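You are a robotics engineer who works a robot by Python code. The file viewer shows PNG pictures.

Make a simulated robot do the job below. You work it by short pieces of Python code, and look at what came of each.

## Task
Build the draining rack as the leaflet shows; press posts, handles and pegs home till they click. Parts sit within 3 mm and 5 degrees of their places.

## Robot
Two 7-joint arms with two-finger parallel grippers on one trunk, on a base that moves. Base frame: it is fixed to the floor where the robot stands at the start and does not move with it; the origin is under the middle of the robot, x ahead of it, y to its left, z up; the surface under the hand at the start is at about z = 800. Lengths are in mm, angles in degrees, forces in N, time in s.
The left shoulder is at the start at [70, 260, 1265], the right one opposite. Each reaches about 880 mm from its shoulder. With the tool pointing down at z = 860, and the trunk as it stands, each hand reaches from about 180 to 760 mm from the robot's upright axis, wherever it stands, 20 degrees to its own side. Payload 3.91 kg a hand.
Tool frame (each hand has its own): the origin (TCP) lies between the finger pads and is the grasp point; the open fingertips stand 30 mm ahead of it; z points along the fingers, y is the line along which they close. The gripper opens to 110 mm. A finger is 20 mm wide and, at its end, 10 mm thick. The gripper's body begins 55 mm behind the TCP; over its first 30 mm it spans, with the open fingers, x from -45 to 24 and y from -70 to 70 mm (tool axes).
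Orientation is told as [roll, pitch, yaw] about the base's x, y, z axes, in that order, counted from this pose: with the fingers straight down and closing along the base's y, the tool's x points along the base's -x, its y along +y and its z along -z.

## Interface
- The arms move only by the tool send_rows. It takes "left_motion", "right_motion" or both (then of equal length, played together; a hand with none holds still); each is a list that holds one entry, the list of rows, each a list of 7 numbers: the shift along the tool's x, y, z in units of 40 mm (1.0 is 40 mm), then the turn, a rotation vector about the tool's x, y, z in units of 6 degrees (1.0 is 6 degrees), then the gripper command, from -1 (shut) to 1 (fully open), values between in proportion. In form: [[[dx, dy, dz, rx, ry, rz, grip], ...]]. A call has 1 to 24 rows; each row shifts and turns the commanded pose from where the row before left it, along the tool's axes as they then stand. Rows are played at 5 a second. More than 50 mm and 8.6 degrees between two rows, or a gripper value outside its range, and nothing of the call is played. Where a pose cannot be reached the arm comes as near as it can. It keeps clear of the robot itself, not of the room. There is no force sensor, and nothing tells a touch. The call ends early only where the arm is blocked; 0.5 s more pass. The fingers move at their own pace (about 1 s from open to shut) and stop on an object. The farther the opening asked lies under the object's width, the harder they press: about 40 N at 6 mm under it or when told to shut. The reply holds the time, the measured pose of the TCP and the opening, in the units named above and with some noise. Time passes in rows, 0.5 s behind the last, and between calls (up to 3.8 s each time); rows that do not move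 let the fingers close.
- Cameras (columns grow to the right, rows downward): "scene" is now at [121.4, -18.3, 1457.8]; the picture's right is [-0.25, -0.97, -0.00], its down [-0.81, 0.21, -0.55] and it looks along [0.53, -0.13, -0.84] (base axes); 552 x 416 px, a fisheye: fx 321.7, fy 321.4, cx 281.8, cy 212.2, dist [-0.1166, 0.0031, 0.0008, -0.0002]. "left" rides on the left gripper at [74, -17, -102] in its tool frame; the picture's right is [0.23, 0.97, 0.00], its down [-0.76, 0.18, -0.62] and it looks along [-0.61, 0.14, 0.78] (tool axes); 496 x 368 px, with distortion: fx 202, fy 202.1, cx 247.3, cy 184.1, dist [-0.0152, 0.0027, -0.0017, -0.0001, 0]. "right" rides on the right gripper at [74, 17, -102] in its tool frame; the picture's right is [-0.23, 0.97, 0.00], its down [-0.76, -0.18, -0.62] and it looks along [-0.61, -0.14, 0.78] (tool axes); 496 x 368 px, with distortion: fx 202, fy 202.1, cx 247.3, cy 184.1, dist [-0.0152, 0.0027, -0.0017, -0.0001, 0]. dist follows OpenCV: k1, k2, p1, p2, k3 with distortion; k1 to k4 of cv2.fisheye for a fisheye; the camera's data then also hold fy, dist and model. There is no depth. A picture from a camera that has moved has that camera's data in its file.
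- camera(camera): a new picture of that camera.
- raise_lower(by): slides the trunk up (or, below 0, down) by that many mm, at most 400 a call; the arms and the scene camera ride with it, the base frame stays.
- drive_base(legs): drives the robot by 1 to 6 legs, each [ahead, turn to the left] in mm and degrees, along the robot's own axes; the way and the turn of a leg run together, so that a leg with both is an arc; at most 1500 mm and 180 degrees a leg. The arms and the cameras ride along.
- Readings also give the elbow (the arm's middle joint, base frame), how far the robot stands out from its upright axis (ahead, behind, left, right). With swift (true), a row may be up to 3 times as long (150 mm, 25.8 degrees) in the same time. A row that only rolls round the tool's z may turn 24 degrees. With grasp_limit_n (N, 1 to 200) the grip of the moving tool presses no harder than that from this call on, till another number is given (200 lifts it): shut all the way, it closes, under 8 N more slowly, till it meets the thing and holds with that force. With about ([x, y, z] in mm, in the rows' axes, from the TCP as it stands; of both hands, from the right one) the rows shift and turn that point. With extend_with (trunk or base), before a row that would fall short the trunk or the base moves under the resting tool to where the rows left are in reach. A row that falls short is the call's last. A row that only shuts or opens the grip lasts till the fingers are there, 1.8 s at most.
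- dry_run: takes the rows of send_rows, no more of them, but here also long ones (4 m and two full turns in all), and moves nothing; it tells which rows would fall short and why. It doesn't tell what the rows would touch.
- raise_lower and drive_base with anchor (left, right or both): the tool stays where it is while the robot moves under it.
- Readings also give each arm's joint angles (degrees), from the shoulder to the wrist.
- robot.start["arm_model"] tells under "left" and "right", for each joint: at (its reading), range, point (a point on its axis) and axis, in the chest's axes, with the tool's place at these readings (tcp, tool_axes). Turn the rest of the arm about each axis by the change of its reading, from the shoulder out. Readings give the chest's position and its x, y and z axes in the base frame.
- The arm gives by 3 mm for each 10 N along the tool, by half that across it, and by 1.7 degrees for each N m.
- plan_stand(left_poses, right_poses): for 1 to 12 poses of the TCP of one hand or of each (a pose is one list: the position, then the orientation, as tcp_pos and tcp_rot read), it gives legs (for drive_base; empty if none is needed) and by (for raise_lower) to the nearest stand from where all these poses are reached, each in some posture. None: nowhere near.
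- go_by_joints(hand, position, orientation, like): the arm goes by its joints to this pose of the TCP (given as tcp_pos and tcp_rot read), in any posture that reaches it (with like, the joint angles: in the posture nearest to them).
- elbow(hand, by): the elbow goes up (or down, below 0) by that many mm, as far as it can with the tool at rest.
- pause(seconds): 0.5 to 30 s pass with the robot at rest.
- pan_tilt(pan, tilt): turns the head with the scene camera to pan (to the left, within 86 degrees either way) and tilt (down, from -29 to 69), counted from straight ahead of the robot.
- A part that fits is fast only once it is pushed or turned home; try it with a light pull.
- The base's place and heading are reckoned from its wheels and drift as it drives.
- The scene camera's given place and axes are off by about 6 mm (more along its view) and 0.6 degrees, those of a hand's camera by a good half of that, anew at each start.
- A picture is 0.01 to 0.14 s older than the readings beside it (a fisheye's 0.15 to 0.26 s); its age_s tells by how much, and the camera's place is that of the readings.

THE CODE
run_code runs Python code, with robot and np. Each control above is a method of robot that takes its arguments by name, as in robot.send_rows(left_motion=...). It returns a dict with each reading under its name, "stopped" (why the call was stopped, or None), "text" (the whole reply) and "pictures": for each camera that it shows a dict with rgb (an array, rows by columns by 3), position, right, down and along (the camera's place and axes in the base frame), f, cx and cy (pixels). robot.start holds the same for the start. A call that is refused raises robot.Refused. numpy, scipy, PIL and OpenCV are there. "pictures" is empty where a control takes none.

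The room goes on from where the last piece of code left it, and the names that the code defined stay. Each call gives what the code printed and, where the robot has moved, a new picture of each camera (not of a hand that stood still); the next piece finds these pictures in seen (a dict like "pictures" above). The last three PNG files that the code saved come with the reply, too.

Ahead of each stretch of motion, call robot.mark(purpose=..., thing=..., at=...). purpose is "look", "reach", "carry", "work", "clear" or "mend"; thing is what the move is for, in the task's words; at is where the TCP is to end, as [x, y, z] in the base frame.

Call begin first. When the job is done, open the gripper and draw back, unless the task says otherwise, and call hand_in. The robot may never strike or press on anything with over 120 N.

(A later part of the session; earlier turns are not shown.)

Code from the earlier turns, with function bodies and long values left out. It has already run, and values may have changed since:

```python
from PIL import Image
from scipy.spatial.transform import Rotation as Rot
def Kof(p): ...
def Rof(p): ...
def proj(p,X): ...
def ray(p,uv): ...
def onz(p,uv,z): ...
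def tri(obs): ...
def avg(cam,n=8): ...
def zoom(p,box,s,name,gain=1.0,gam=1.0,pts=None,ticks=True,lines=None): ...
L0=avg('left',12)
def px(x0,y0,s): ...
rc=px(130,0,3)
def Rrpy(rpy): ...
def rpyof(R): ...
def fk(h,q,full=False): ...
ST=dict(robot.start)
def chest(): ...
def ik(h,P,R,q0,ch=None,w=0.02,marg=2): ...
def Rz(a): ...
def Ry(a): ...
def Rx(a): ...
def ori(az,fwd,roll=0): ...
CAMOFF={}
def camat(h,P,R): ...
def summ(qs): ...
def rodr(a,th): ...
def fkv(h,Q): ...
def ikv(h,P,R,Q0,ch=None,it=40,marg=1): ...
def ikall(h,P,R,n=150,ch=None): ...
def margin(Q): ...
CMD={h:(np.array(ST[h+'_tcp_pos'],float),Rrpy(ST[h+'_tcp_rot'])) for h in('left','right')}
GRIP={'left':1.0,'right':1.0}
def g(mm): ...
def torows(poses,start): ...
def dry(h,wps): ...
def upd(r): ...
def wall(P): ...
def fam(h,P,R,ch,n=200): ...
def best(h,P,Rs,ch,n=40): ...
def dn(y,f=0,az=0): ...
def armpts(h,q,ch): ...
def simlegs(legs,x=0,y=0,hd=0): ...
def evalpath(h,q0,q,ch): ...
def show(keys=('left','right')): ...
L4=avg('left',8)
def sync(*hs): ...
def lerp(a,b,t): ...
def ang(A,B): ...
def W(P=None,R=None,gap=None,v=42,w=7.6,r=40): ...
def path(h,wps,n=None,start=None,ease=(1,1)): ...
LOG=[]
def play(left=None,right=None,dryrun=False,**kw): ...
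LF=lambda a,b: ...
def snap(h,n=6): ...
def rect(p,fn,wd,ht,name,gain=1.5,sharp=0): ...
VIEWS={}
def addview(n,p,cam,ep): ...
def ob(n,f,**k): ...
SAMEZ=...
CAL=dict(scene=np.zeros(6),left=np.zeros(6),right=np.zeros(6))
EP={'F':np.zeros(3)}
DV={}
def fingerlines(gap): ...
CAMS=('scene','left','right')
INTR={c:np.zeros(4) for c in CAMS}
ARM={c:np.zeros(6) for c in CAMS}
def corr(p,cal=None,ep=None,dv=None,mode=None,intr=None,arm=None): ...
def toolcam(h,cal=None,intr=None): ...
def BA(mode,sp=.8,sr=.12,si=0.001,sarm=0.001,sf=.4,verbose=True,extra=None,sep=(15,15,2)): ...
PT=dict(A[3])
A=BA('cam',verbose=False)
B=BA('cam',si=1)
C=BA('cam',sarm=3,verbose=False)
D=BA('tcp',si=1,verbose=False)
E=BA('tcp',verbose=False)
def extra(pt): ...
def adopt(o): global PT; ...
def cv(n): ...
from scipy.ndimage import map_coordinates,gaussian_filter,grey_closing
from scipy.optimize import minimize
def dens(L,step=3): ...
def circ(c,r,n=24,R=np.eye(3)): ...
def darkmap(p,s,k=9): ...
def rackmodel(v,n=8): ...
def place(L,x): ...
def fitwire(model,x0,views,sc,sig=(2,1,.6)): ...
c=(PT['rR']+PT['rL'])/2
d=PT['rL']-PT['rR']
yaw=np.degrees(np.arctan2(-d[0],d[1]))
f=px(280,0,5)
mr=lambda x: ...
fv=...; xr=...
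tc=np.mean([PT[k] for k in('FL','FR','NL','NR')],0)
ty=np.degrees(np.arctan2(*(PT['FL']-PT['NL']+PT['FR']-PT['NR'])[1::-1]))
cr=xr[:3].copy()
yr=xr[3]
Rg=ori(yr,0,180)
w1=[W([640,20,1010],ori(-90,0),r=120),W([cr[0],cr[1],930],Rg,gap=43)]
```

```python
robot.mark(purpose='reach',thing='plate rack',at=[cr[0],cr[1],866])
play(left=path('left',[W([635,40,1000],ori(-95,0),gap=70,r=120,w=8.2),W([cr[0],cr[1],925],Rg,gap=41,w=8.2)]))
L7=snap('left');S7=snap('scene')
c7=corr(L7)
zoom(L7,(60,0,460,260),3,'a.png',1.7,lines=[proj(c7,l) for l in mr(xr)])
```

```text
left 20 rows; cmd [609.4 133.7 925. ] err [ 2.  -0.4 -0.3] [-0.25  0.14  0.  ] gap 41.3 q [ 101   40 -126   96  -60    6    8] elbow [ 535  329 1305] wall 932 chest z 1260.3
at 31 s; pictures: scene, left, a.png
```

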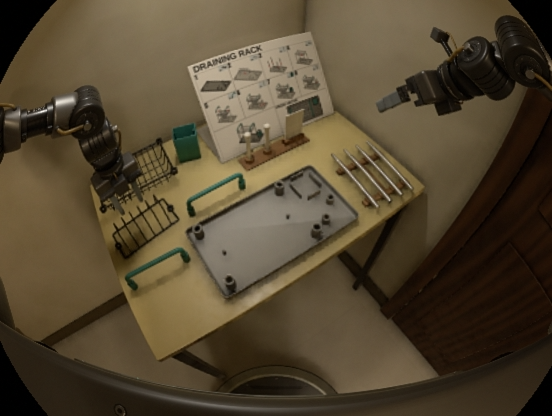

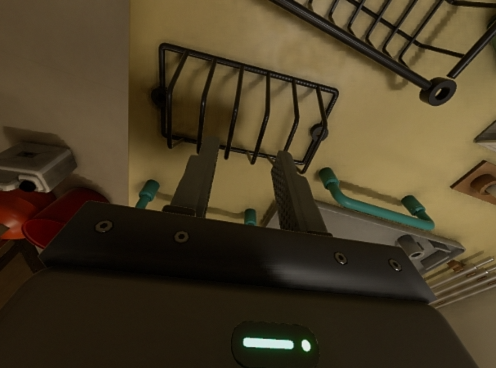

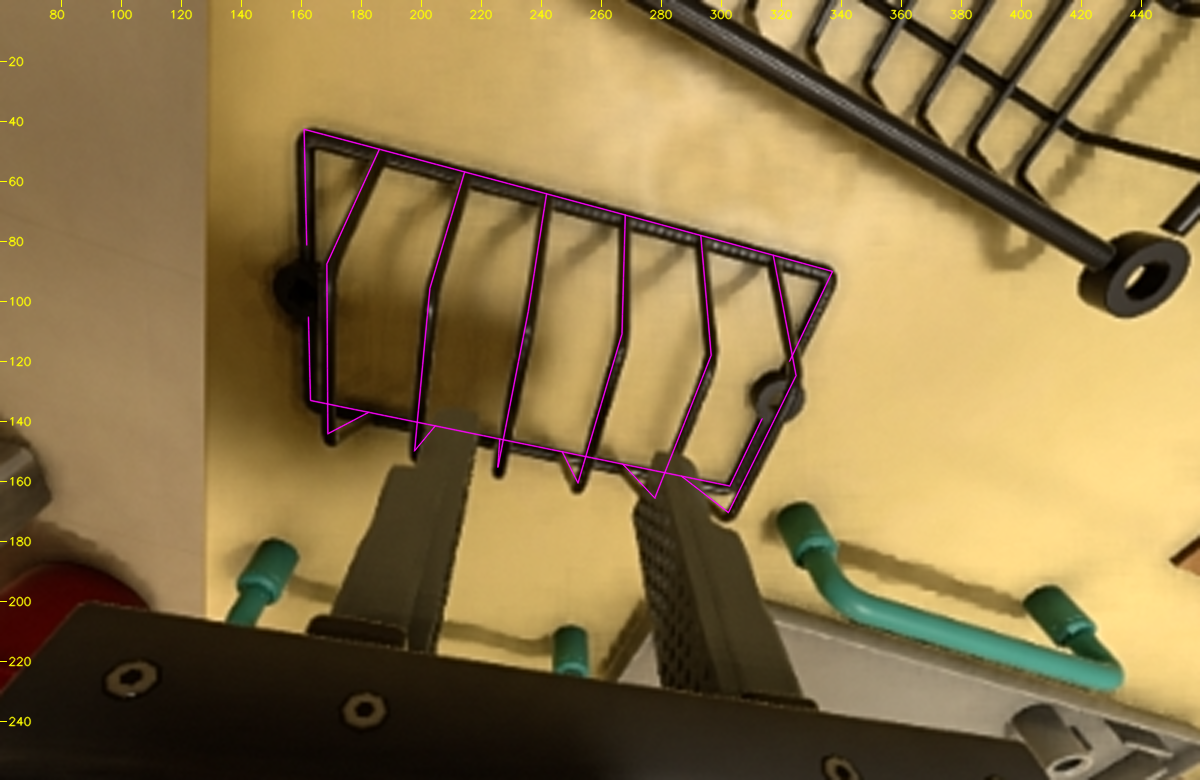

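```python
P,R=L7['tcp'];print(R.T@(L7['position']-P),np.degrees(Rot.from_matrix((Rof(L7)@R).T@CAMOFF['left'][1]).as_rotvec()))
RK=np.array([88,45,26.1,55,24.8])
for mode in('tcp','cam'):
    x,fv=fitwire(lambda x:place(rackmodel(RK),x),xr[:4],[corr(L7,mode=mode)],np.array([1,1,1,.5]));print(mode,x,fv)
x,fv=fitwire(mr,xr,[corr(L7),cv('L4'),cv('L0'),cv('R3')],np.array([1,1,1,.5,1,1,.4,2,2]));print(x,fv)
P,Q=fk('left',ST['left_joint angles']);cp,cR=chest();print('fk',cp+cR@P,rpyof(cR@Q),ST['left_tcp_pos'],ST['left_tcp_rot'])
```

```text
[  73.55  -16.47 -102.42] [-0.1   0.01  0.22]
tcp [608.91 133.37 802.34  15.74] -61.29414
cam [608.69 132.72 802.88  15.47] -61.34106
[609.2  133.33 802.21  15.63  87.13  44.92  26.09  55.5   25.2 ] -248.79222
fk [609.49 134.36 923.53] [   0.2   -0.1 -164.4] [611.4, 133.3, 924.7] [0.2, -0.2, -164.3]
at 31 s; pictures: none, as the robot has not moved
```

```python
def grip(h,gap,n=1,**kw):
    GRIP[h]=g(gap);r=upd(robot.send_rows(**{h+'_motion':[[[0,0,0,0,0,0,GRIP[h]]]*n]},**kw));print(h,'gap',ST[h+'_finger_gap'],'tcp',ST[h+'_tcp_pos'],ST[h+'_tcp_rot'],'err',(np.array(ST[h+'_tcp_pos'])-CMD[h][0]).round(1),r['stopped']);return r
sync('left')
play(left=path('left',[W([609,133.3,865],ori(15.7,0,180),v=22)]))
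grip('left',0)
L8=snap('left')
zoom(L8,(60,0,460,260),3,'a.png',1.9,lines=[proj(corr(L8),l) for l in mr(xr)])
```

```text
left 5 rows; cmd [609.  133.3 865. ] err [ 0.1  2.2 -0.4] [ 0.01 -0.41 -0.2 ] gap 41.3 q [  94   38 -126   92  -56    1    6] elbow [ 537  318 1261] wall 920 chest z 1260.3
left gap 29.3 tcp [609.1, 135.2, 864.5] [0.1, 0.4, -164.5] err [ 0.1  1.9 -0.5] None
at 33 s; pictures: scene, left, a.png
```

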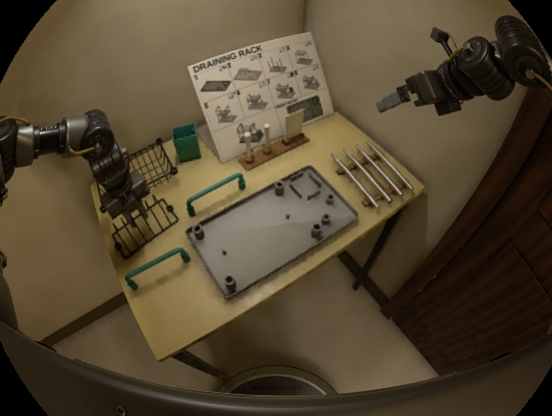

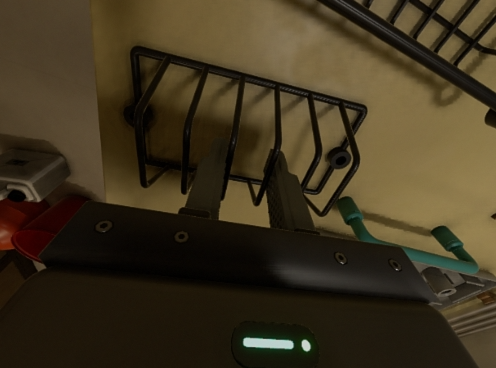

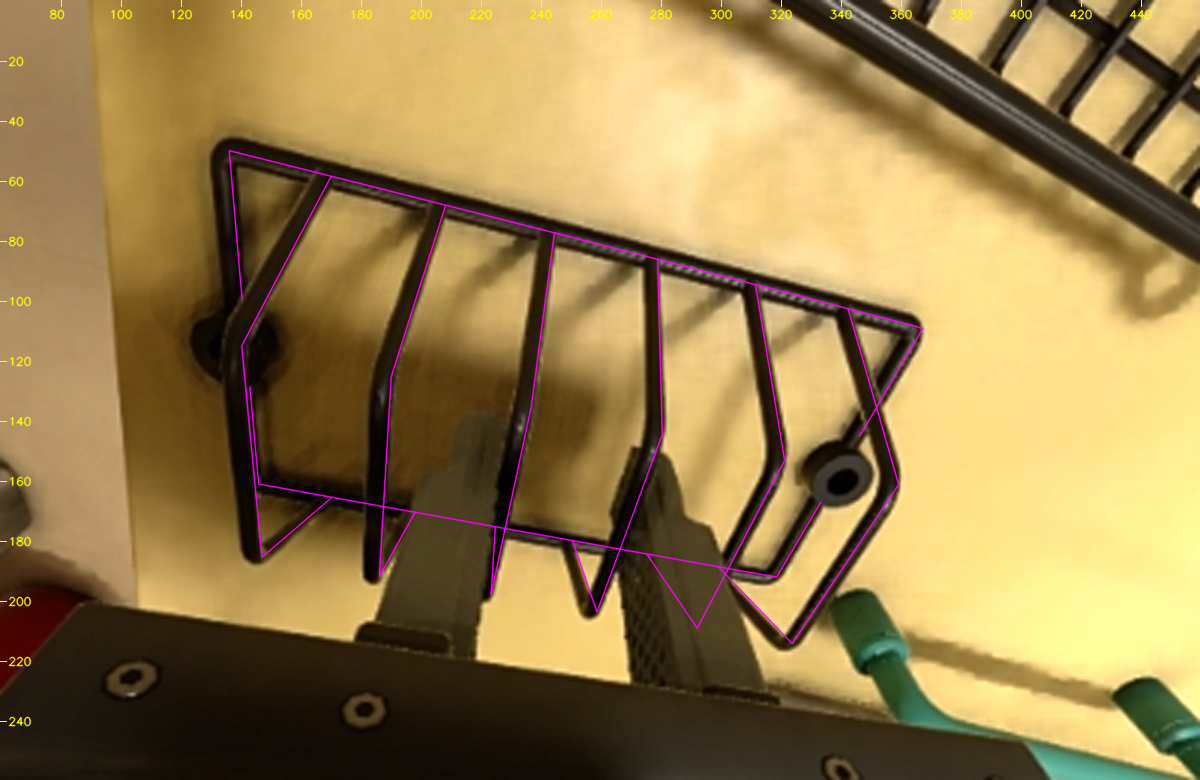

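```python
def intool(p):
    c=dict(p);t=toolcam(p['name'])
    for k in('position','right','down','along','f','fy','cx','cy','dist'): c[k]=t[k]
    return c
def pose6(L,x): R=Rot.from_euler('xyz',x[3:6],degrees=True).as_matrix();return [l@R.T+x[:3] for l in L]
RK=np.array([87.2,45,26.1,55.3,25])
mt=lambda x:[l*[-1,1,-1] for l in pose6(rackmodel(RK),x)]   # frame: tool axes turned so that z is up
xt,fv=fitwire(mt,[0,0,-62.3,0,0,0],[intool(L8)],np.array([1,1,1,.5,.5,.5]));print(xt,fv)
robot.mark(purpose='carry',thing='plate rack onto the tray pins',at=[tc[0],tc[1],868])
sync('left')
play(left=path('left',[W([609,133,955],r=45,v=32),W([tc[0],tc[1],955],ori(ty,0,180),r=45),W([tc[0],tc[1],905],v=28)]))
L9=snap('left');S9=snap('scene')
xt,fv=fitwire(mt,xt,[intool(L9)],np.array([1,1,1,.5,.5,.5]));print(xt,fv)
u=Rz(ty)[:,1];pins=[np.r_[tc[:2]+s*87.2*u[:2],z] for s in(1,-1) for z in(804,818)]
zoom(L9,(60,0,460,260),3,'a.png',1.9,lines=[proj(intool(L9),l) for l in mt(xt)]+[proj(corr(L9),circ(PT[k],13)) for k in('FL','FR')],pts=proj(corr(L9),pins))
zoom(S9,(180,160,370,305),6,'b.png',1.7,pts=proj(corr(S9),pins))
```

```text
[ -0.11  -0.   -62.76   0.25  -0.37   0.38] -58.01839
left 13 rows; cmd [ 460.  -123.7  905. ] err [-2.2 -2.1 -1.3] [0.2  0.03 0.18] gap 0.0 q [  93    2 -116   87  -64    5   30] elbow [ 492   85 1269] wall 697 chest z 1262.8
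[  3.57  -2.55 -60.19  -1.07  -5.     0.56] -15.975939
at 36 s; pictures: scene, left, a.png, b.png
```

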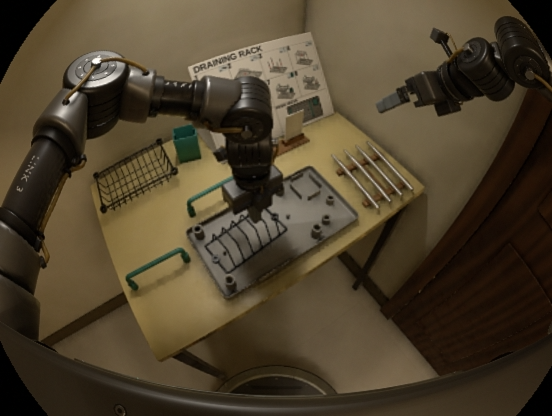

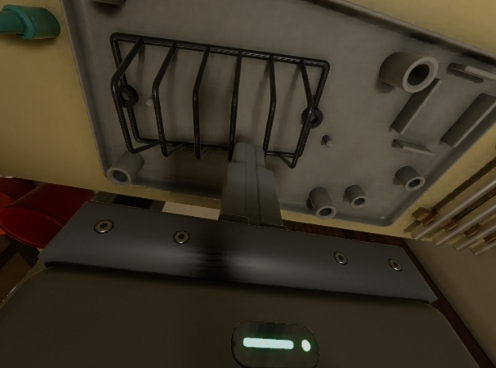

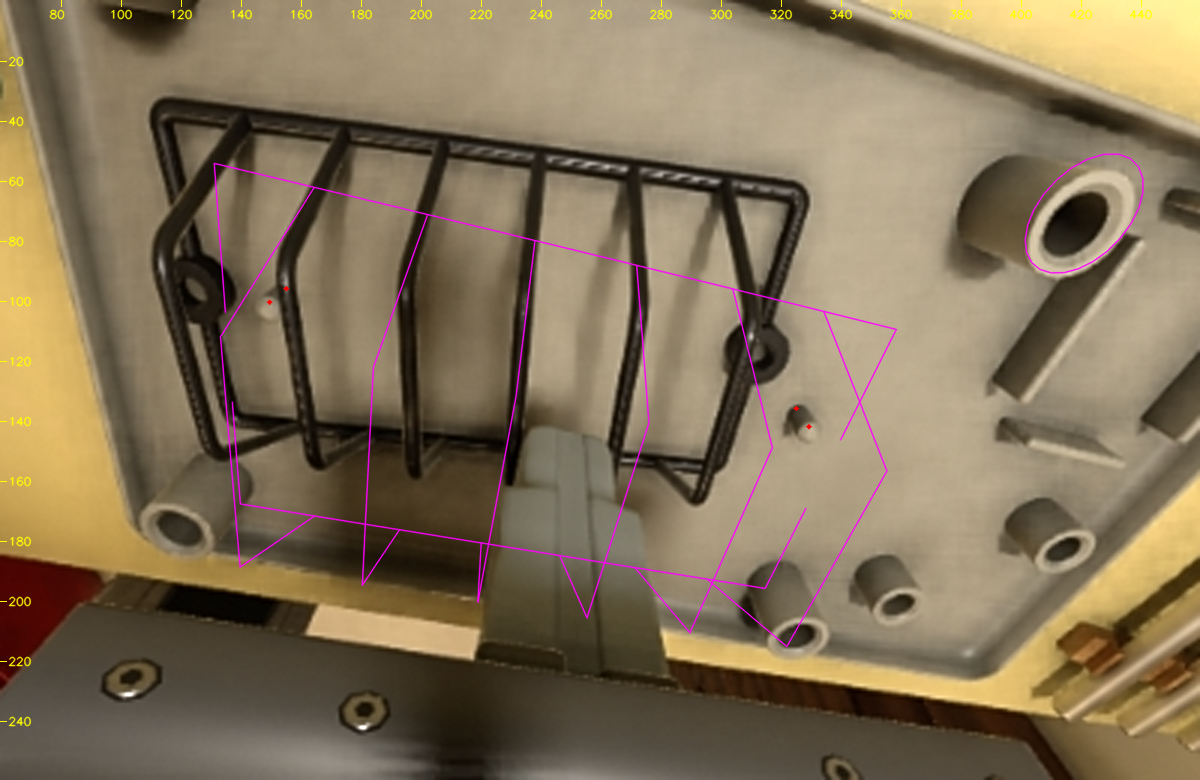

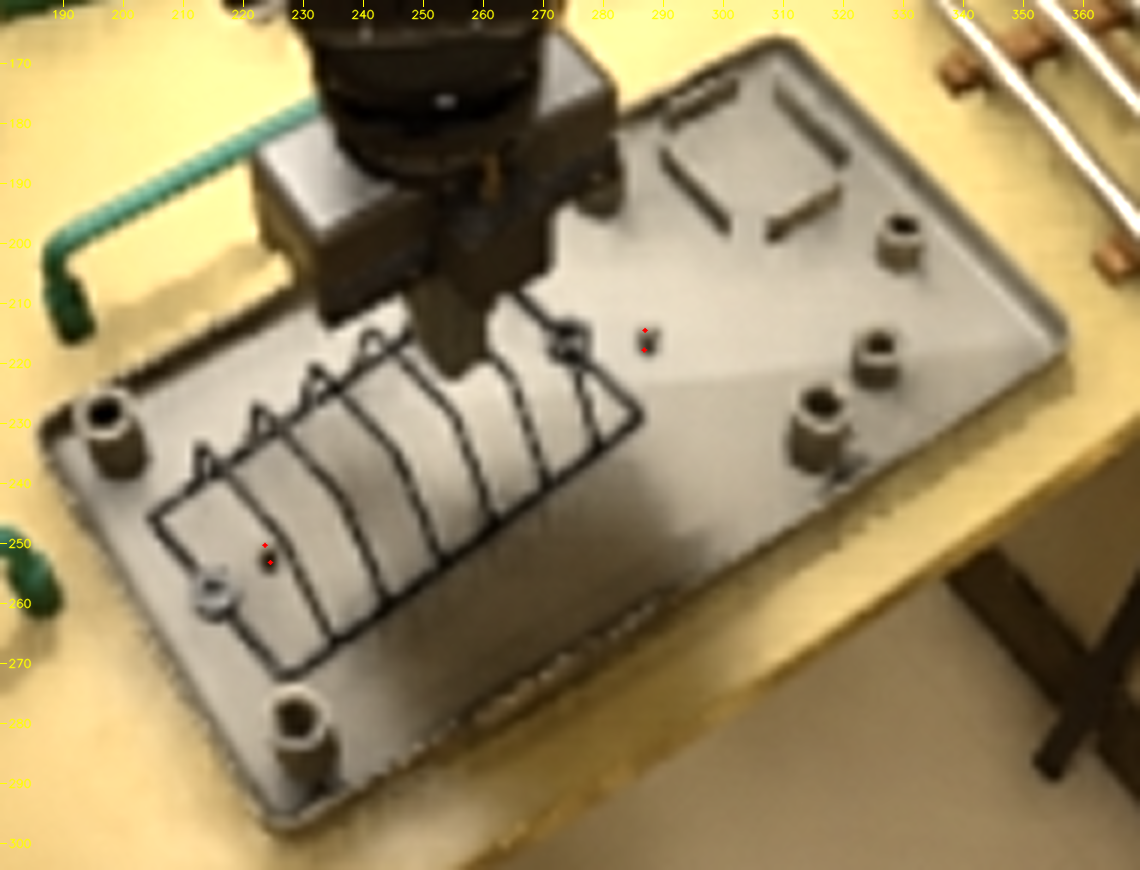

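```python
print(LOG[-1])
c9=corr(L9);f=px(60,0,3)
rl,rr=onz(c9,[f(197,289),f(757,352)],810);print(rl,rr,np.linalg.norm(rl-rr))
d=rl-rr;x0=[*((rl+rr)/2)[:2],806,0,0,np.degrees(np.arctan2(-d[0],d[1]))]
mw=lambda x:pose6(rackmodel(RK),x)
xw,fv=fitwire(mw,x0,[c9,corr(S9)],np.array([1,1,1,.5,.5,.5]));print(xw,fv)
xw1,fv=fitwire(mw,x0,[c9],np.array([1,1,1,.5,.5,.5]));print(xw1,fv)
zoom(L9,(90,20,350,200),4.5,'a.png',1.9,lines=[proj(c9,l) for l in mw(xw)])
zoom(L8,(190,120,310,230),8,'b.png',2.6)
dif=np.abs(S9['rgbf']-S7['rgbf']).mean(2)
zoom(np.dstack([dif*4]*3),(80,20,500,340),2.4,'c.png')
```

```text
time_s: 35.9
left_tcp_pos: [457.8, -125.8, 903.7]
left_tcp_rot: [-0.2, 0.0, -171.9]
left_finger_gap: 0.0
left_joint angles: [93.3, 2.4, -116.4, 86.8, -64.1, 4.8, 29.8]
left_elbow: [492.1, 85.1, 1269.0]
right_tcp_pos: [384.1, -403.2, 1168.4]
right_tcp_rot: [-0.2, 38.0, 177.9]
right_finger_gap: 110.1
right_joint angles: [112.6, 47.6, -96.1, 118.4, -65.9, -9.3, -43.1]
right_elbow: [39.4, -545.2, 1368.0]
left joints allow a turn about the tool's z of: [210.0, -150.0]
trunk travel left (down, up): [-773.0, 167.0]
robot x, y, heading: [-19.3, 67.2, -27.0]
stands out: [623.0, 284.0, 330.0, 588.0]
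chest position: [-18.9, 67.4, 1262.8]
chest axes: [[0.8914, -0.4531, -0.0001], [0.4531, 0.8914, 0.0003], [-0.0001, -0.0003, 1.0]]
head pan, tilt: [0.1, 55.0]
[440.38 -13.88 810.  ] [ 485.58 -183.38  810.  ] 175.42073594948113
[463.92 -97.83 805.41  -0.14   0.4   14.89] -100.80028
[463.97 -97.9  804.94  -0.16   1.64  14.86] -57.69996
at 36 s; pictures: a.png, b.png, c.png
```

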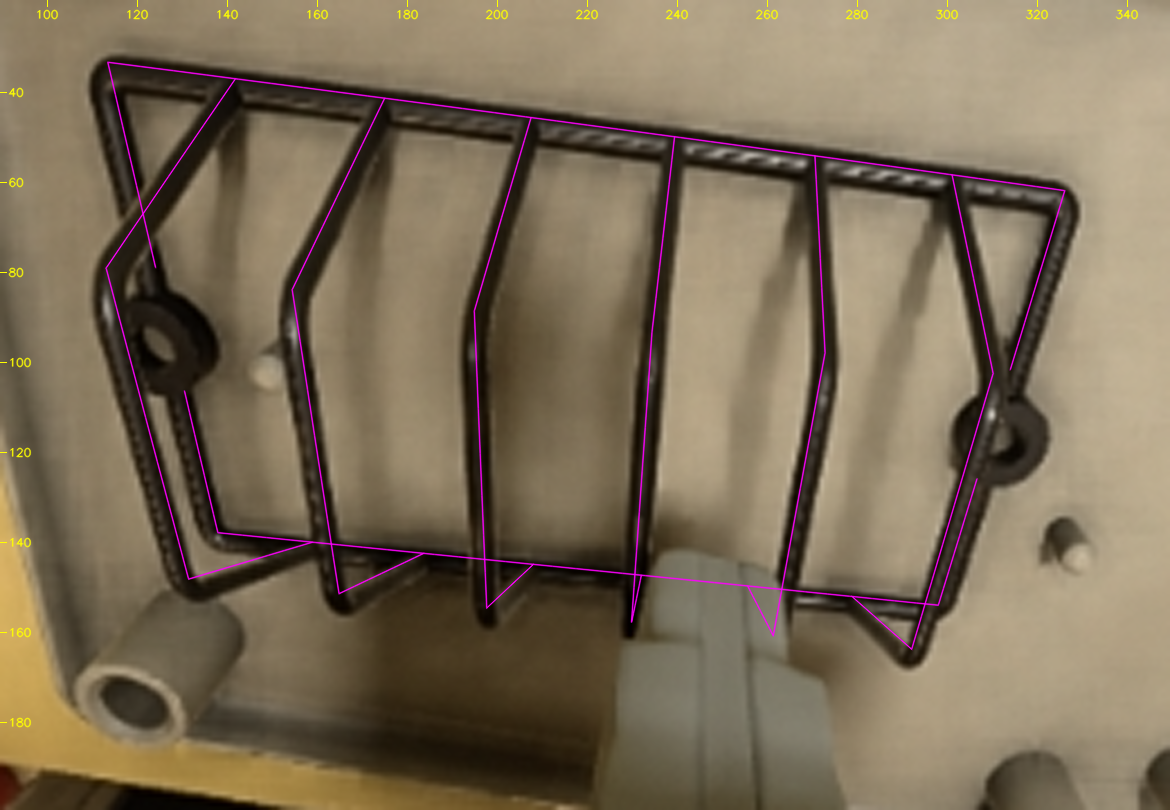

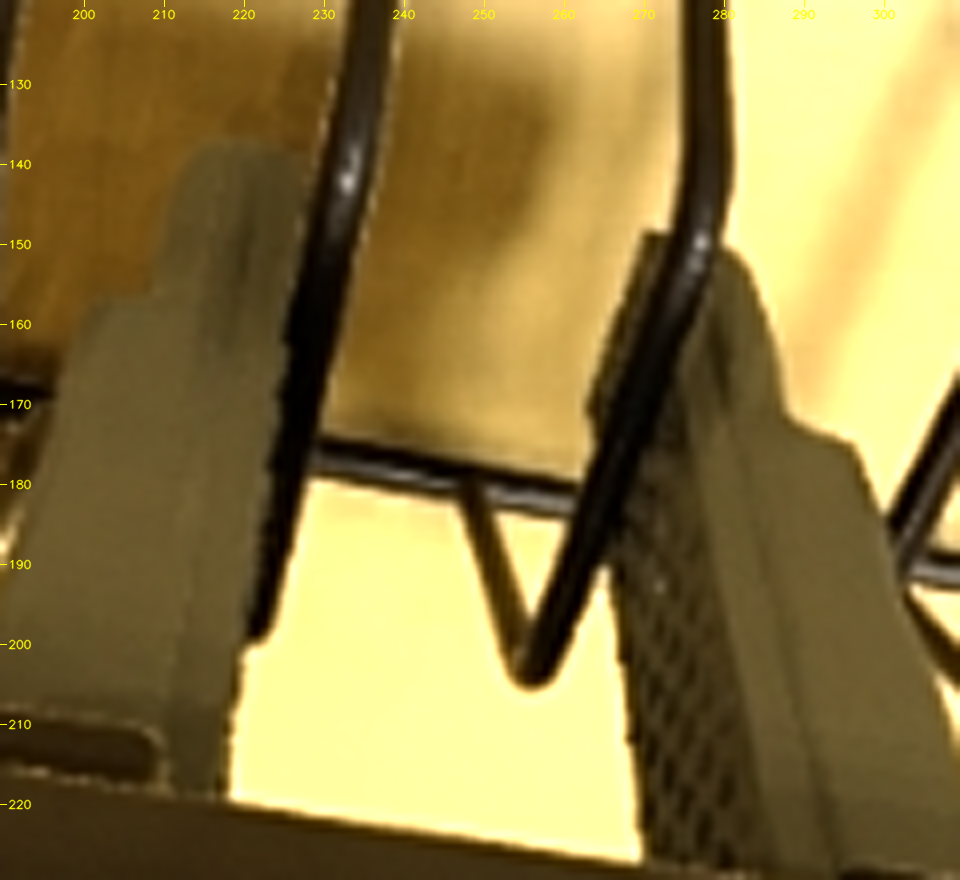

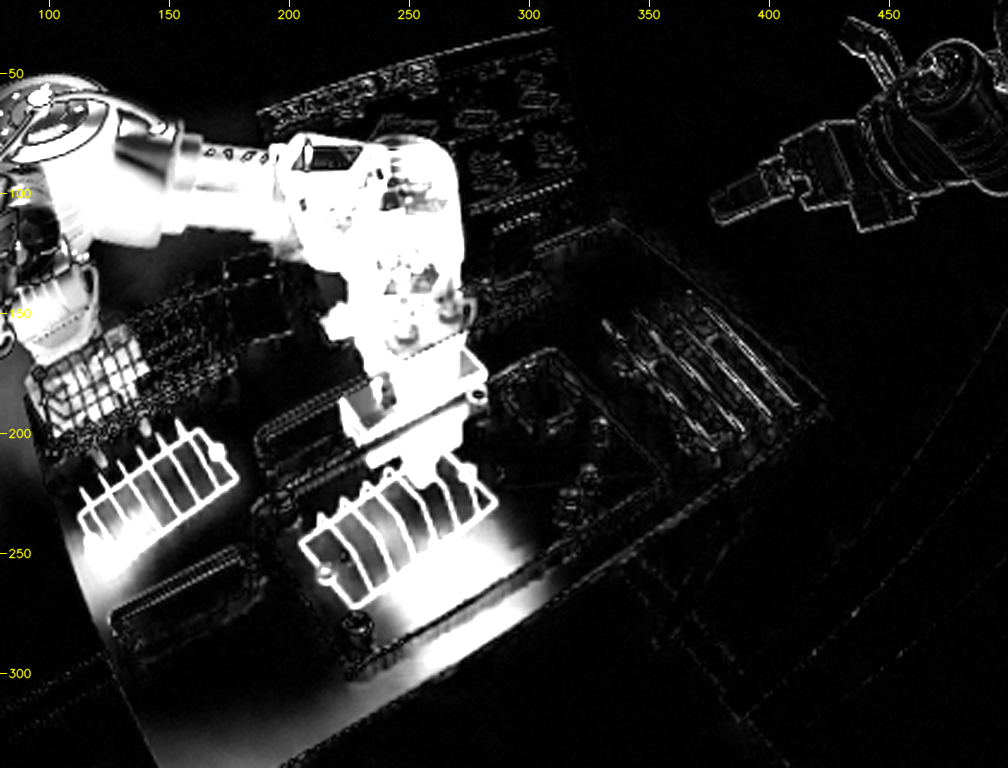

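```python
def darkmap(p,s,k=15):
    gr=p['rgbf'].mean(2);bg=grey_closing(gr,size=(k,k));return gaussian_filter((bg-gr)/(bg+5),s)
def fitwire(model,x0,views,sc,sig=(2.5,1.3)):
    x=np.array(x0,float)
    for s in sig:
        D=[darkmap(p,s if p['name']!='scene' else s/2) for p in views]
        def f(u):
            X=np.vstack(model(x+u*sc));t=0
            for p,d in zip(views,D):
                uv=proj(p,X);t+=map_coordinates(d,[uv[:,1],uv[:,0]],order=1,mode='nearest').mean()
            return -t*100
        r=minimize(f,np.zeros(len(x)),method='BFGS',options=dict(eps=.02,maxiter=60));x=x+r.x*sc
    return x,r.fun
xw1,fv=fitwire(mw,xw,[c9],np.array([1,1,1,.5,.5,.5]));print(xw1,fv)
robot.mark(purpose='mend',thing='plate rack (slipped onto the tray)',at=[xw1[0],xw1[1],858])
sync('left');Rg=ori(xw1[5],0,180)
play(left=path('left',[W([xw1[0],xw1[1],903],Rg,gap=38,v=12,w=3)]))
L10=snap('left');c=corr(L10)
xw2,fv=fitwire(mw,xw1,[c],np.array([1,1,1,.5,.5,.5]));print(xw2,fv)
zoom(L10,(90,20,370,220),4,'a.png',1.9,lines=[proj(c,l) for l in mw(xw2)])
```

```text
[463.37 -98.07 805.95  -0.05   0.14  14.94] -58.20948
left 4 rows; cmd [463.4 -98.1 903. ] err [1.3 1.3 0.1] [ 0.07  0.12 -0.34] gap 37.6 q [  94    7 -117   92  -64    3   37] elbow [ 504  109 1270] wall 719 chest z 1263.2
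[463.55 -97.07 805.94   0.07   1.07  14.74] -56.206066
at 37 s; pictures: scene, left, a.png
```

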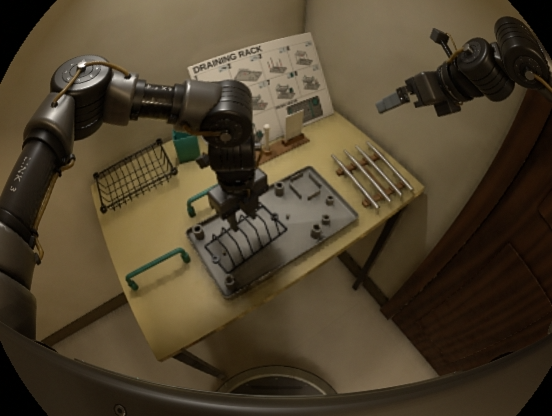

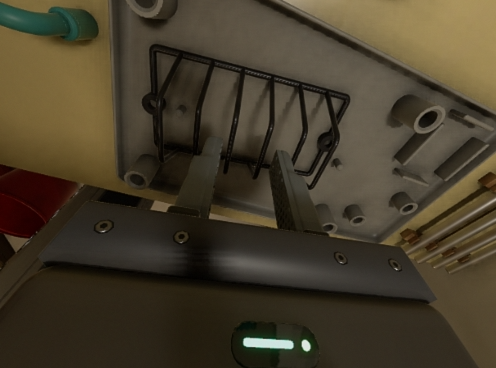

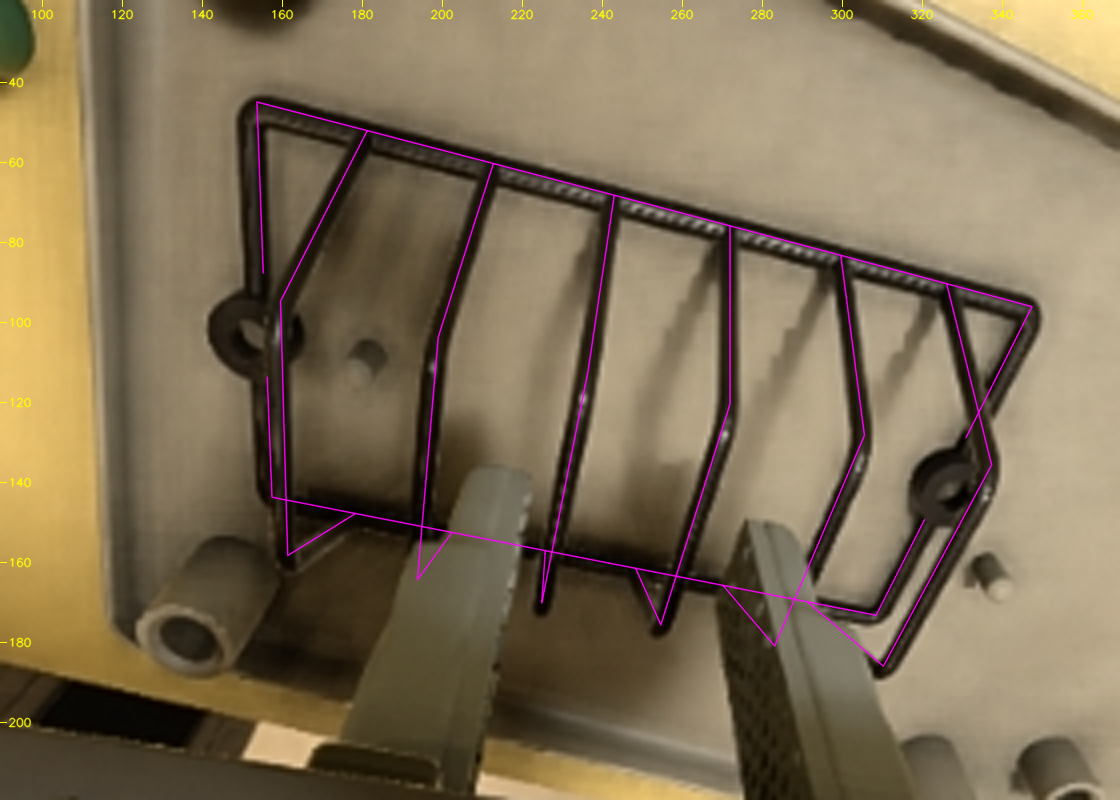

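```python
sync('left')
play(left=path('left',[W([462,-97.8,859],ori(14.8,0,180),v=16)]))
grip('left',0,grasp_limit_n=22)
L11=snap('left')
xt0,fv=fitwire(mt,[0,0,-53,0,0,0],[intool(L11)],np.array([1,1,1,.5,.5,.5]));print(xt0,fv)
robot.mark(purpose='carry',thing='plate rack onto the tray pins',at=[tc[0],tc[1],860])
sync('left');P=CMD['left'][0]
play(left=path('left',[W([P[0],P[1],881],v=10,r=6),W([tc[0],tc[1],881],ori(ty,0,180),v=10,w=2.5)]))
L12=snap('left');S12=snap('scene')
xt,fv=fitwire(mt,xt0,[intool(L12)],np.array([1,1,1,.5,.5,.5]));print(xt,fv)
zoom(L12,(90,20,400,240),3.8,'a.png',1.9,lines=[proj(intool(L12),l) for l in mt(xt)],pts=proj(corr(L12),pins))
```

```text
left 5 rows; cmd [462.  -97.8 859. ] err [ 1.2 -0.3  0.9] [0.1  0.03 0.3 ] gap 37.6 q [  89    5 -119   88  -61    0   35] elbow [ 504  105 1239] wall 715 chest z 1263.2
left gap 29.3 tcp [464.8, -97.2, 860.2] [-0.1, 0.0, -164.9] err [2.8 0.6 1.2] None
[ -1.72   0.23 -54.1    0.2   -0.26  -0.2 ] -57.993633
left 7 rows; cmd [ 460.  -123.7  881. ] err [-1.3 -1.3  0.2] [-0.09 -0.11  0.08] gap 29.3 q [  91    2 -118   85  -62    3   29] elbow [ 494   84 1255] wall 696 chest z 1263.2
[ -1.38   0.37 -53.94   0.28  -0.89  -0.19] -55.72088
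at 42 s; pictures: scene, left, a.png
```

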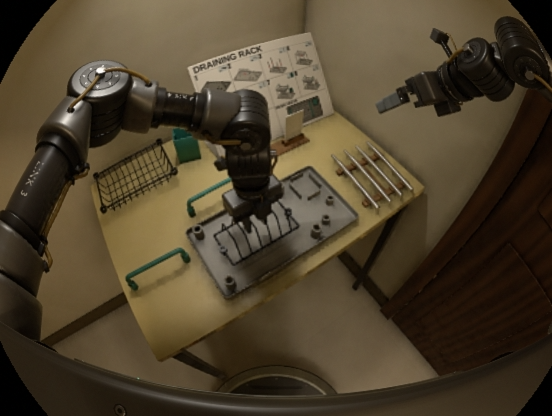

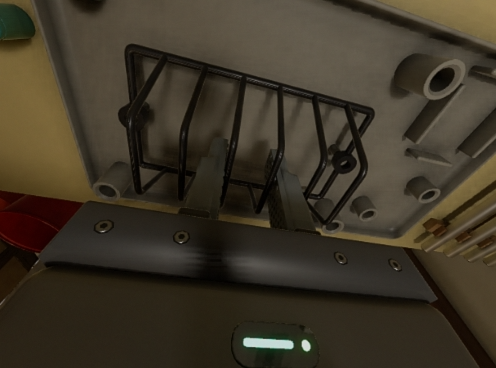

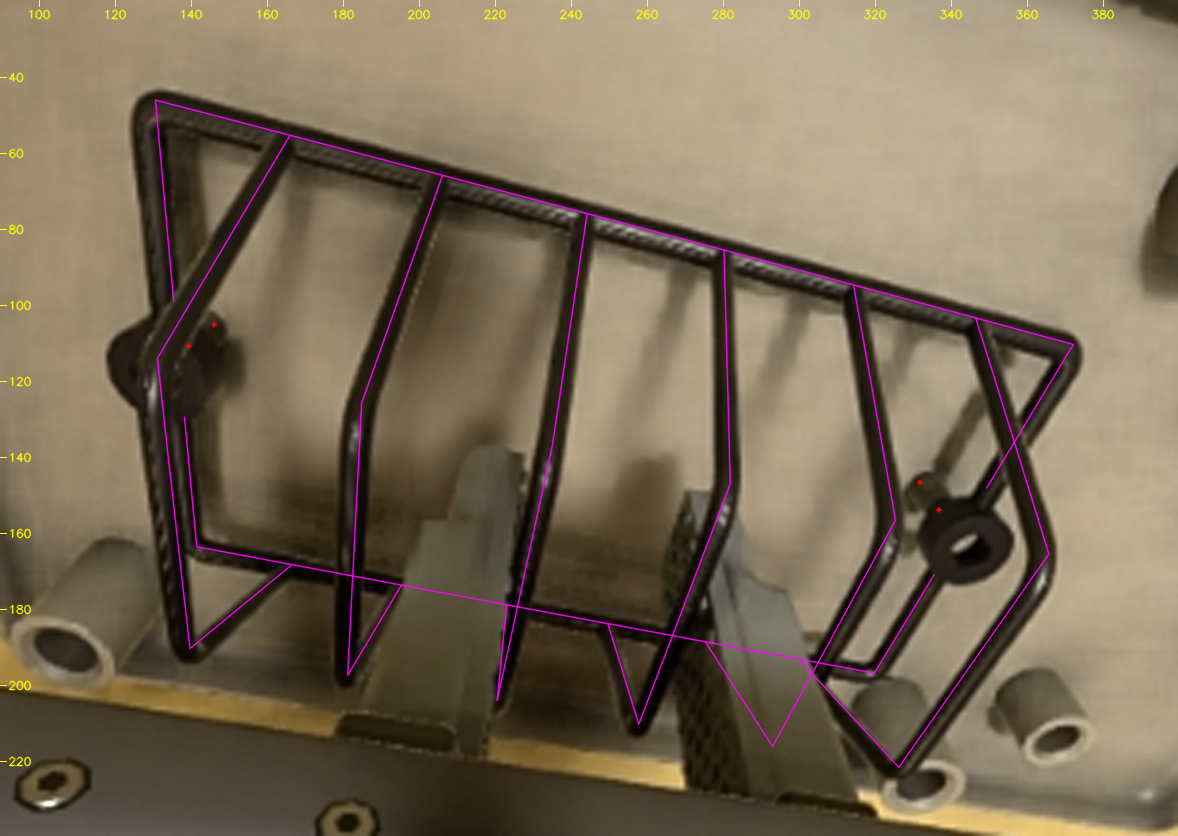

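```python
def tiles(items,name,half=22,s=8,gain=2.0,cols=3,gam=1.0):
    out=[]
    for it in items:
        p,uv=it[:2];ls=it[2] if len(it)>2 else None
        x0=int(np.clip(round(uv[0])-half,0,p['rgb'].shape[1]-2*half));y0=int(np.clip(round(uv[1])-half,0,p['rgb'].shape[0]-2*half))
        out.append(zoom(p,(x0,y0,x0+2*half,y0+2*half),s,None,gain,gam,lines=ls))
    while len(out)%cols: out.append(out[0]*0)
    Image.fromarray(np.vstack([np.hstack(out[i:i+cols]) for i in range(0,len(out),cols)])).save(name)
# automatic fit of a socket's top ring (outer edge and hole edge) in its own plane
def ringfit(p,C,ro,ri=None,srch=2.5,R=np.eye(3),wi=1.0):
    gr=gaussian_filter(p['rgbf'].mean(2),.5);t=np.linspace(0,2*np.pi,48,endpoint=False);e=np.c_[np.cos(t),np.sin(t),0*t]@R.T
    mmpx=np.linalg.norm(C-p['position'])/p['f'];dl=max(.5,.7*mmpx)
    def I(X): uv=proj(p,X);return map_coordinates(gr,[uv[:,1],uv[:,0]],order=1,mode='nearest')
    def sc(u):
        c=C+R@np.r_[u[:2],0];v=np.sqrt(np.abs(I(c+e*(ro-dl))-I(c+e*(ro+dl)))+1).mean()
        if ri: v+=wi*np.sqrt(np.maximum(I(c+e*(ri+dl))-I(c+e*(ri-dl)),0)+1).mean()
        return -v
    G=[(a,b) for a in np.arange(-srch,srch+.1,.5) for b in np.arange(-srch,srch+.1,.5)];u=np.array(min(G,key=sc))
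    u=minimize(sc,u,method='Nelder-Mead',options=dict(xatol=.02,initial_simplex=u+np.array([[0,0],[.3,0],[0,.3]]))).x
    return C+R@np.r_[u,0]
RO=dict(FL=13,FR=13,NL=13,NR=13,g1=11,g2=11);RI=dict(FL=7.5,FR=7.5,NL=7.5,NR=7.5,g1=6,g2=6)
it=[]
for p,ks in((L9,['FR','NL','NR','g1','g2']),(L10,['FR','NL','g2']),(L12,['FR','NL','g1','g2'])):
    c=corr(p)
    for k in ks:
        C=ringfit(c,PT[k],RO[k],RI[k],4);print(k,(C-PT[k]).round(1));it.append((p,proj(c,C)[0],[proj(c,circ(C,RO[k])),proj(c,circ(C,RI[k]))]))
tiles(it,'a.png',half=24,s=6,cols=4)
```

```text
FR [-2.2  0.1  0. ]
NL [-1.5 -1.5  0. ]
NR [-1.4 -0.9  0. ]
g1 [-1.9 -1.6  0. ]
g2 [-2.  -1.5  0. ]
FR [-2.1  1.4  0. ]
NL [-1.6  0.1  0. ]
g2 [-2.2 -1.   0. ]
FR [-0.3  0.3  0. ]
NL [-0.4 -0.5  0. ]
g1 [-0.5 -1.7  0. ]
g2 [-0.6 -1.6  0. ]
at 42 s; pictures: a.png
```

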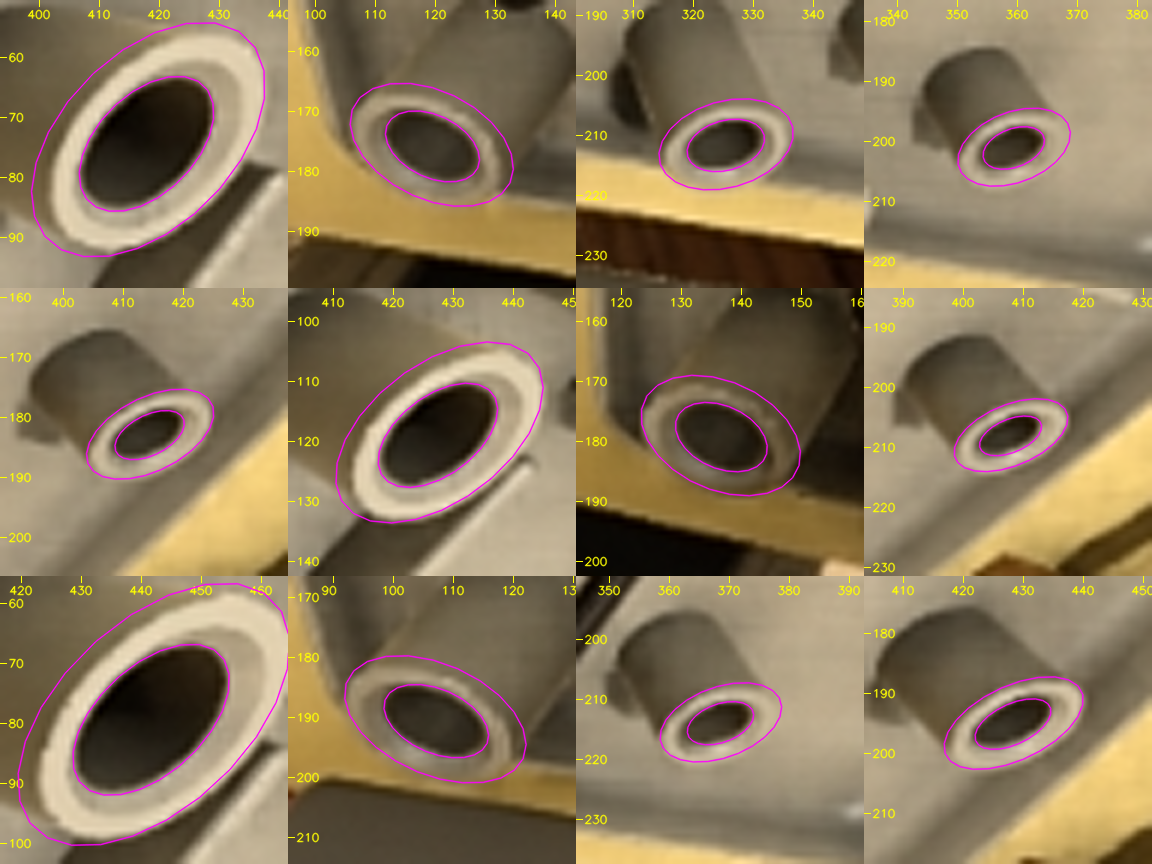

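```python
def ringfit(p,C,ro,ri=None,srch=2.5,dz=2.0,wo=1.5,free=False):
    gr=gaussian_filter(p['rgbf'].mean(2),.4);t=np.linspace(0,2*np.pi,48,endpoint=False);e=np.c_[np.cos(t),np.sin(t),0*t]
    def I(uv): return map_coordinates(gr,[uv[:,1],uv[:,0]],order=3,mode='nearest',prefilter=False)
    def edge(c,r):
        a=proj(p,c+e*r);tg=np.roll(a,-1,0)-np.roll(a,1,0);n=np.c_[tg[:,1],-tg[:,0]];n/=np.linalg.norm(n,axis=1,keepdims=True)
        n*=np.sign(((a-a.mean(0))*n).sum(1))[:,None];return I(a+n*.6)-I(a-n*.6)
    def sc(u):
        c=C+np.r_[u[:2],0];r1,r2,d=(ro+u[2],ri+u[3],dz+u[4]) if len(u)>2 else (ro,ri,dz)
        v=wo*np.sqrt(np.abs(edge(c,r1))+2).mean()
        if ri: v+=np.sqrt(np.maximum(edge(c-[0,0,d],r2),0)+2).mean()
        return -v
    G=[(a,b) for a in np.arange(-srch,srch+.1,.6) for b in np.arange(-srch,srch+.1,.6)];u=np.array(min(G,key=sc))
    if free: u=np.r_[u,0,0,0]
    u=minimize(sc,u,method='Nelder-Mead',options=dict(xatol=.02,initial_simplex=u+np.r_[np.zeros((1,len(u))),np.eye(len(u))*.3])).x
    if free: print('ro,ri,dz',ro+u[2],ri+u[3],dz+u[4])
    return C+np.r_[u[:2],0]
for p in(L9,L10,L12):
    ringfit(corr(p),PT['FR'],12.2,7.3,4,free=True);ringfit(corr(p),PT['g2'],10.2,5.8,4,free=True)
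```

```text
ro,ri,dz 11.908224856895187 7.317181933658481 1.9904952128985103
ro,ri,dz 10.473295594621385 6.013340897881539 1.1272696701277851
ro,ri,dz 11.910063778489679 7.233289807934836 1.8124443956991176
ro,ri,dz 8.971149284908737 5.926221488451753 2.5808442925099904
ro,ri,dz 12.001001990495972 7.340690541799575 1.9022859608353597
ro,ri,dz 10.509581546793484 6.030540605435742 1.090451427313665
at 42 s; pictures: none, as the robot has not moved
```

```python
RO=dict(FL=12,FR=12,NL=12,NR=12,g1=10.5,g2=10.5);RI=dict(FL=7.3,FR=7.3,NL=7.3,NR=7.3,g1=5.9,g2=5.9)
def autoobs(n,ks,srch=3,it=None):
    c=cv(n)
    for k in ks:
        C=ringfit(c,PT[k],RO[k],RI[k],srch,dz=2 if k[0]!='g' else 1.5);VIEWS[n]['obs'][k]=proj(c,C)[0]
        if it is not None: it.append((c,proj(c,C)[0],[proj(c,circ(C,RO[k])),proj(c,circ(C-[0,0,2],RI[k]))]))
it=[]
for n,ks in(('L9',['FR','NL','NR','g1','g2']),('L10',['FR','NL','g2']),('L12',['FR','NL','g1','g2'])):
    addview(n,globals()[n],'left','F');autoobs(n,ks,3.6,it)
for n in('L0','R0','L4','R4','S0','S4','S6','S3'): autoobs(n,[k for k in VIEWS[n]['obs'] if k in RO],2.4,it)
ob('L9',px(90,20,4.5),pinR=(1076,556),pinL=(267,371));ob('L10',px(90,20,4),pinR=(999,586),pinL=(360,374))
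ob('L4',px(20,0,6),pinR=(854,243));ob('R0',rc,pinR=(846,203))
addview('L7',L7,'left','F');f=px(60,0,3);ob('L7',f,rR=(779,397));
c=cv('L7');C=ringfit(c,PT['bNR'],11,None,3);print(C-PT['bNR'])
ob('L7',f,bNR=(1138,277))
SAMEZ.append(['pinL','pinR']);PT['pinL']=pins[1];PT['pinR']=pins[3]
adopt(BA('tcp',sp=1.3,sr=.15,extra=extra));tiles(it[:30],'a.png',half=16,s=6,cols=6)
tc=np.mean([PT[k] for k in('FL','FR','NL','NR')],0);ty=np.degrees(np.arctan2(*(PT['FL']-PT['NL']+PT['FR']-PT['NR'])[1::-1]));print(tc,ty)
for k in('FL','FR','NL','NR','g1','g2','pinL','pinR'): print(k,PT[k],Rz(-ty)@(PT[k]-tc))
```

```text
[ 0.38 -3.03  0.  ]
== tcp si 0.001 sarm 0.001 cost 115.1
S0 rms 0.30 dv [-0.33 -0.57  0.5  -0.   -0.04  0.05] {}
L0 rms 0.28 dv [ 0.06 -0.2   0.12  0.07  0.04  0.  ] {}
R0 rms 0.17 dv [ 0.25  0.78 -0.77  0.08  0.07 -0.1 ] {}
S3 rms 0.22 dv [ 0.02 -0.58 -0.16 -0.15 -0.02 -0.1 ] {}
R3 rms 0.26 dv [-0.02  0.59 -0.24  0.03  0.09  0.02] {}
S4 rms 0.29 dv [ 0.58 -0.3  -0.43 -0.03 -0.03  0.11] {}
L4 rms 0.31 dv [ 1.08  0.29  0.65 -0.05 -0.   -0.12] {}
R4 rms 0.31 dv [-2.01  0.6   0.56  0.03  0.13  0.09] {}
S6 rms 0.35 dv [ 0.31 -0.01 -0.12  0.02 -0.06 -0.04] {}
L6 rms 0.34 dv [-0.58 -0.3  -1.33 -0.02 -0.09  0.15] {}
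L9 rms 0.20 dv [ 1.19  0.14  0.47 -0.    0.02 -0.01] {}
L10 rms 0.28 dv [ 0.66 -0.24  0.82 -0.06 -0.11  0.02] {}
L12 rms 0.06 dv [-0.59 -0.34 -0.01 -0.01  0.01 -0.01] {}
L7 rms 0.02 dv [-0.63  0.13 -0.07  0.01  0.03 -0.02] {}
fingers left [[-0.0, 0.0], [-0.1, -0.2], [-0.1, 0.2], [0.1, -0.0]]
fingers right [[0.2, -0.3], [-0.3, -0.0], [0.2, -0.0], [-0.1, 0.3]]
{'scene': array([ 7.6 , -0.74,  8.9 , -0.2 ,  0.36, -0.42]), 'left': array([-0.85, -1.65,  0.88, -0.18,  0.42,  0.22]), 'right': array([ 0.15,  1.14, -0.21,  0.05,  0.18, -0.06])} {'0': array([-2.3 ,  1.33, -0.58]), 'M': array([ 0.65,  1.34, -1.81]), 'F': array([0., 0., 0.])} {'f': array([ 9.48, 56.2 , 29.73])}
[ 459.45 -124.11  839.81] 7.95956161420791
FL [517.93   0.21 839.92] [ 75.13 115.02   0.12]
FR [ 549.68 -227.63  839.6 ] [  75.02 -115.02   -0.2 ]
NL [369.19 -20.5  839.76] [-75.05 115.1   -0.05]
NR [ 401.01 -248.5   839.94] [ -75.1  -115.1     0.14]
g1 [ 421.9  -287.8   826.71] [ -59.85 -156.92  -13.1 ]
g2 [ 467.8  -328.13  826.72] [ -19.98 -203.21  -13.09]
pinL [447.47 -37.1  818.26] [  0.18  87.83 -21.55]
pinR [ 471.6  -210.6   818.08] [  0.06 -87.34 -21.73]
at 42 s; pictures: a.png
```

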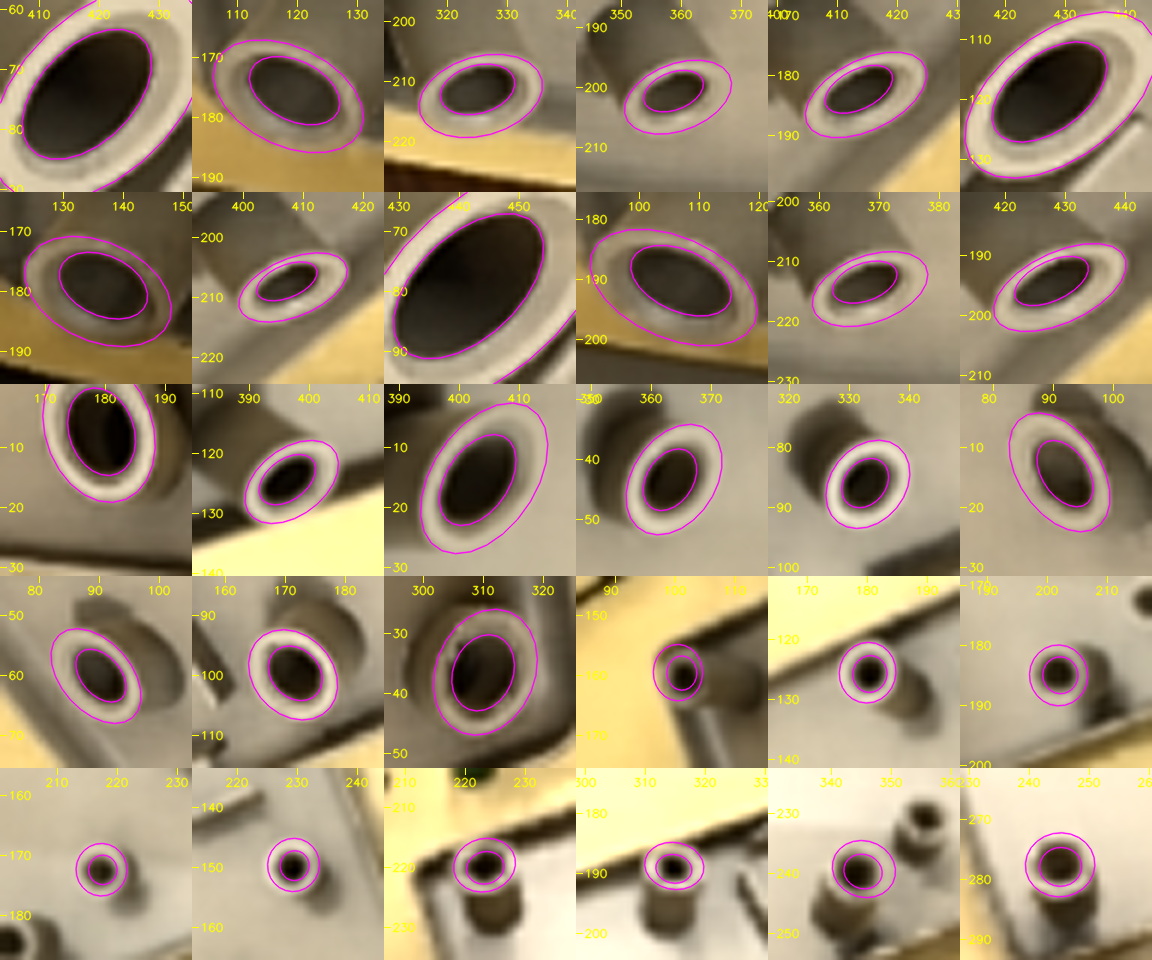

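```python
def darkmap(p,s,k=15):
    gr=p['rgbf'].mean(2);bg=grey_closing(gr,size=(k,k));d=np.clip(((bg-gr)/(bg+5)-.1)/.35,0,1)
    d=grey_closing(d,size=(2,2)) if False else d
    return gaussian_filter(d,s)
RK=np.array([87.5,45,26,55,25]);c12=cv('L12')
x,fv=fitwire(mw,[*tc[:2],827,0,0,ty],[c12],np.array([1,1,1,.5,.5,.5]));print(x,fv, 'offset',x[:2]-tc[:2],x[5]-ty)
x2,fv=fitwire(lambda x:pose6(rackmodel(x[6:]),x),[*x,*RK],[c12],np.array([1,1,1,.5,.5,.5,.0001,1,.3,1,1]));print(x2,fv)
rings=lambda x,z0=-2,z1=5:pose6([circ([0,s*87.5,z],r) for s in(1,-1) for z,r in((z0,9.5),(z1,9.5),(z1,4.5))],x)
pl=[proj(c12,[np.r_[PT[k][:2],804],np.r_[PT[k][:2],835]]) for k in('pinL','pinR')]
ls=[proj(c12,l) for l in rings(x)]+pl
tiles([(c12,proj(c12,PT['pinL'])[0],ls),(c12,proj(c12,PT['pinR'])[0],ls),(c12,proj(c12,PT['pinL'])[0]),(c12,proj(c12,PT['pinR'])[0])],'a.png',half=26,s=10,cols=2,gain=3,gam=.8)
zoom(L12,(90,20,400,240),3.8,'b.png',1.9,lines=[proj(c12,l) for l in mw(x)])
```

```text
[ 459.52 -125.82  828.12   -0.6     0.59    7.54] -82.98487 offset [ 0.07 -1.72] -0.4199163319992829
[ 457.79 -126.29  827.29   -0.46    0.86    7.79   87.5    44.21   26.53   54.06   25.64] -83.72971
at 42 s; pictures: a.png, b.png
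```

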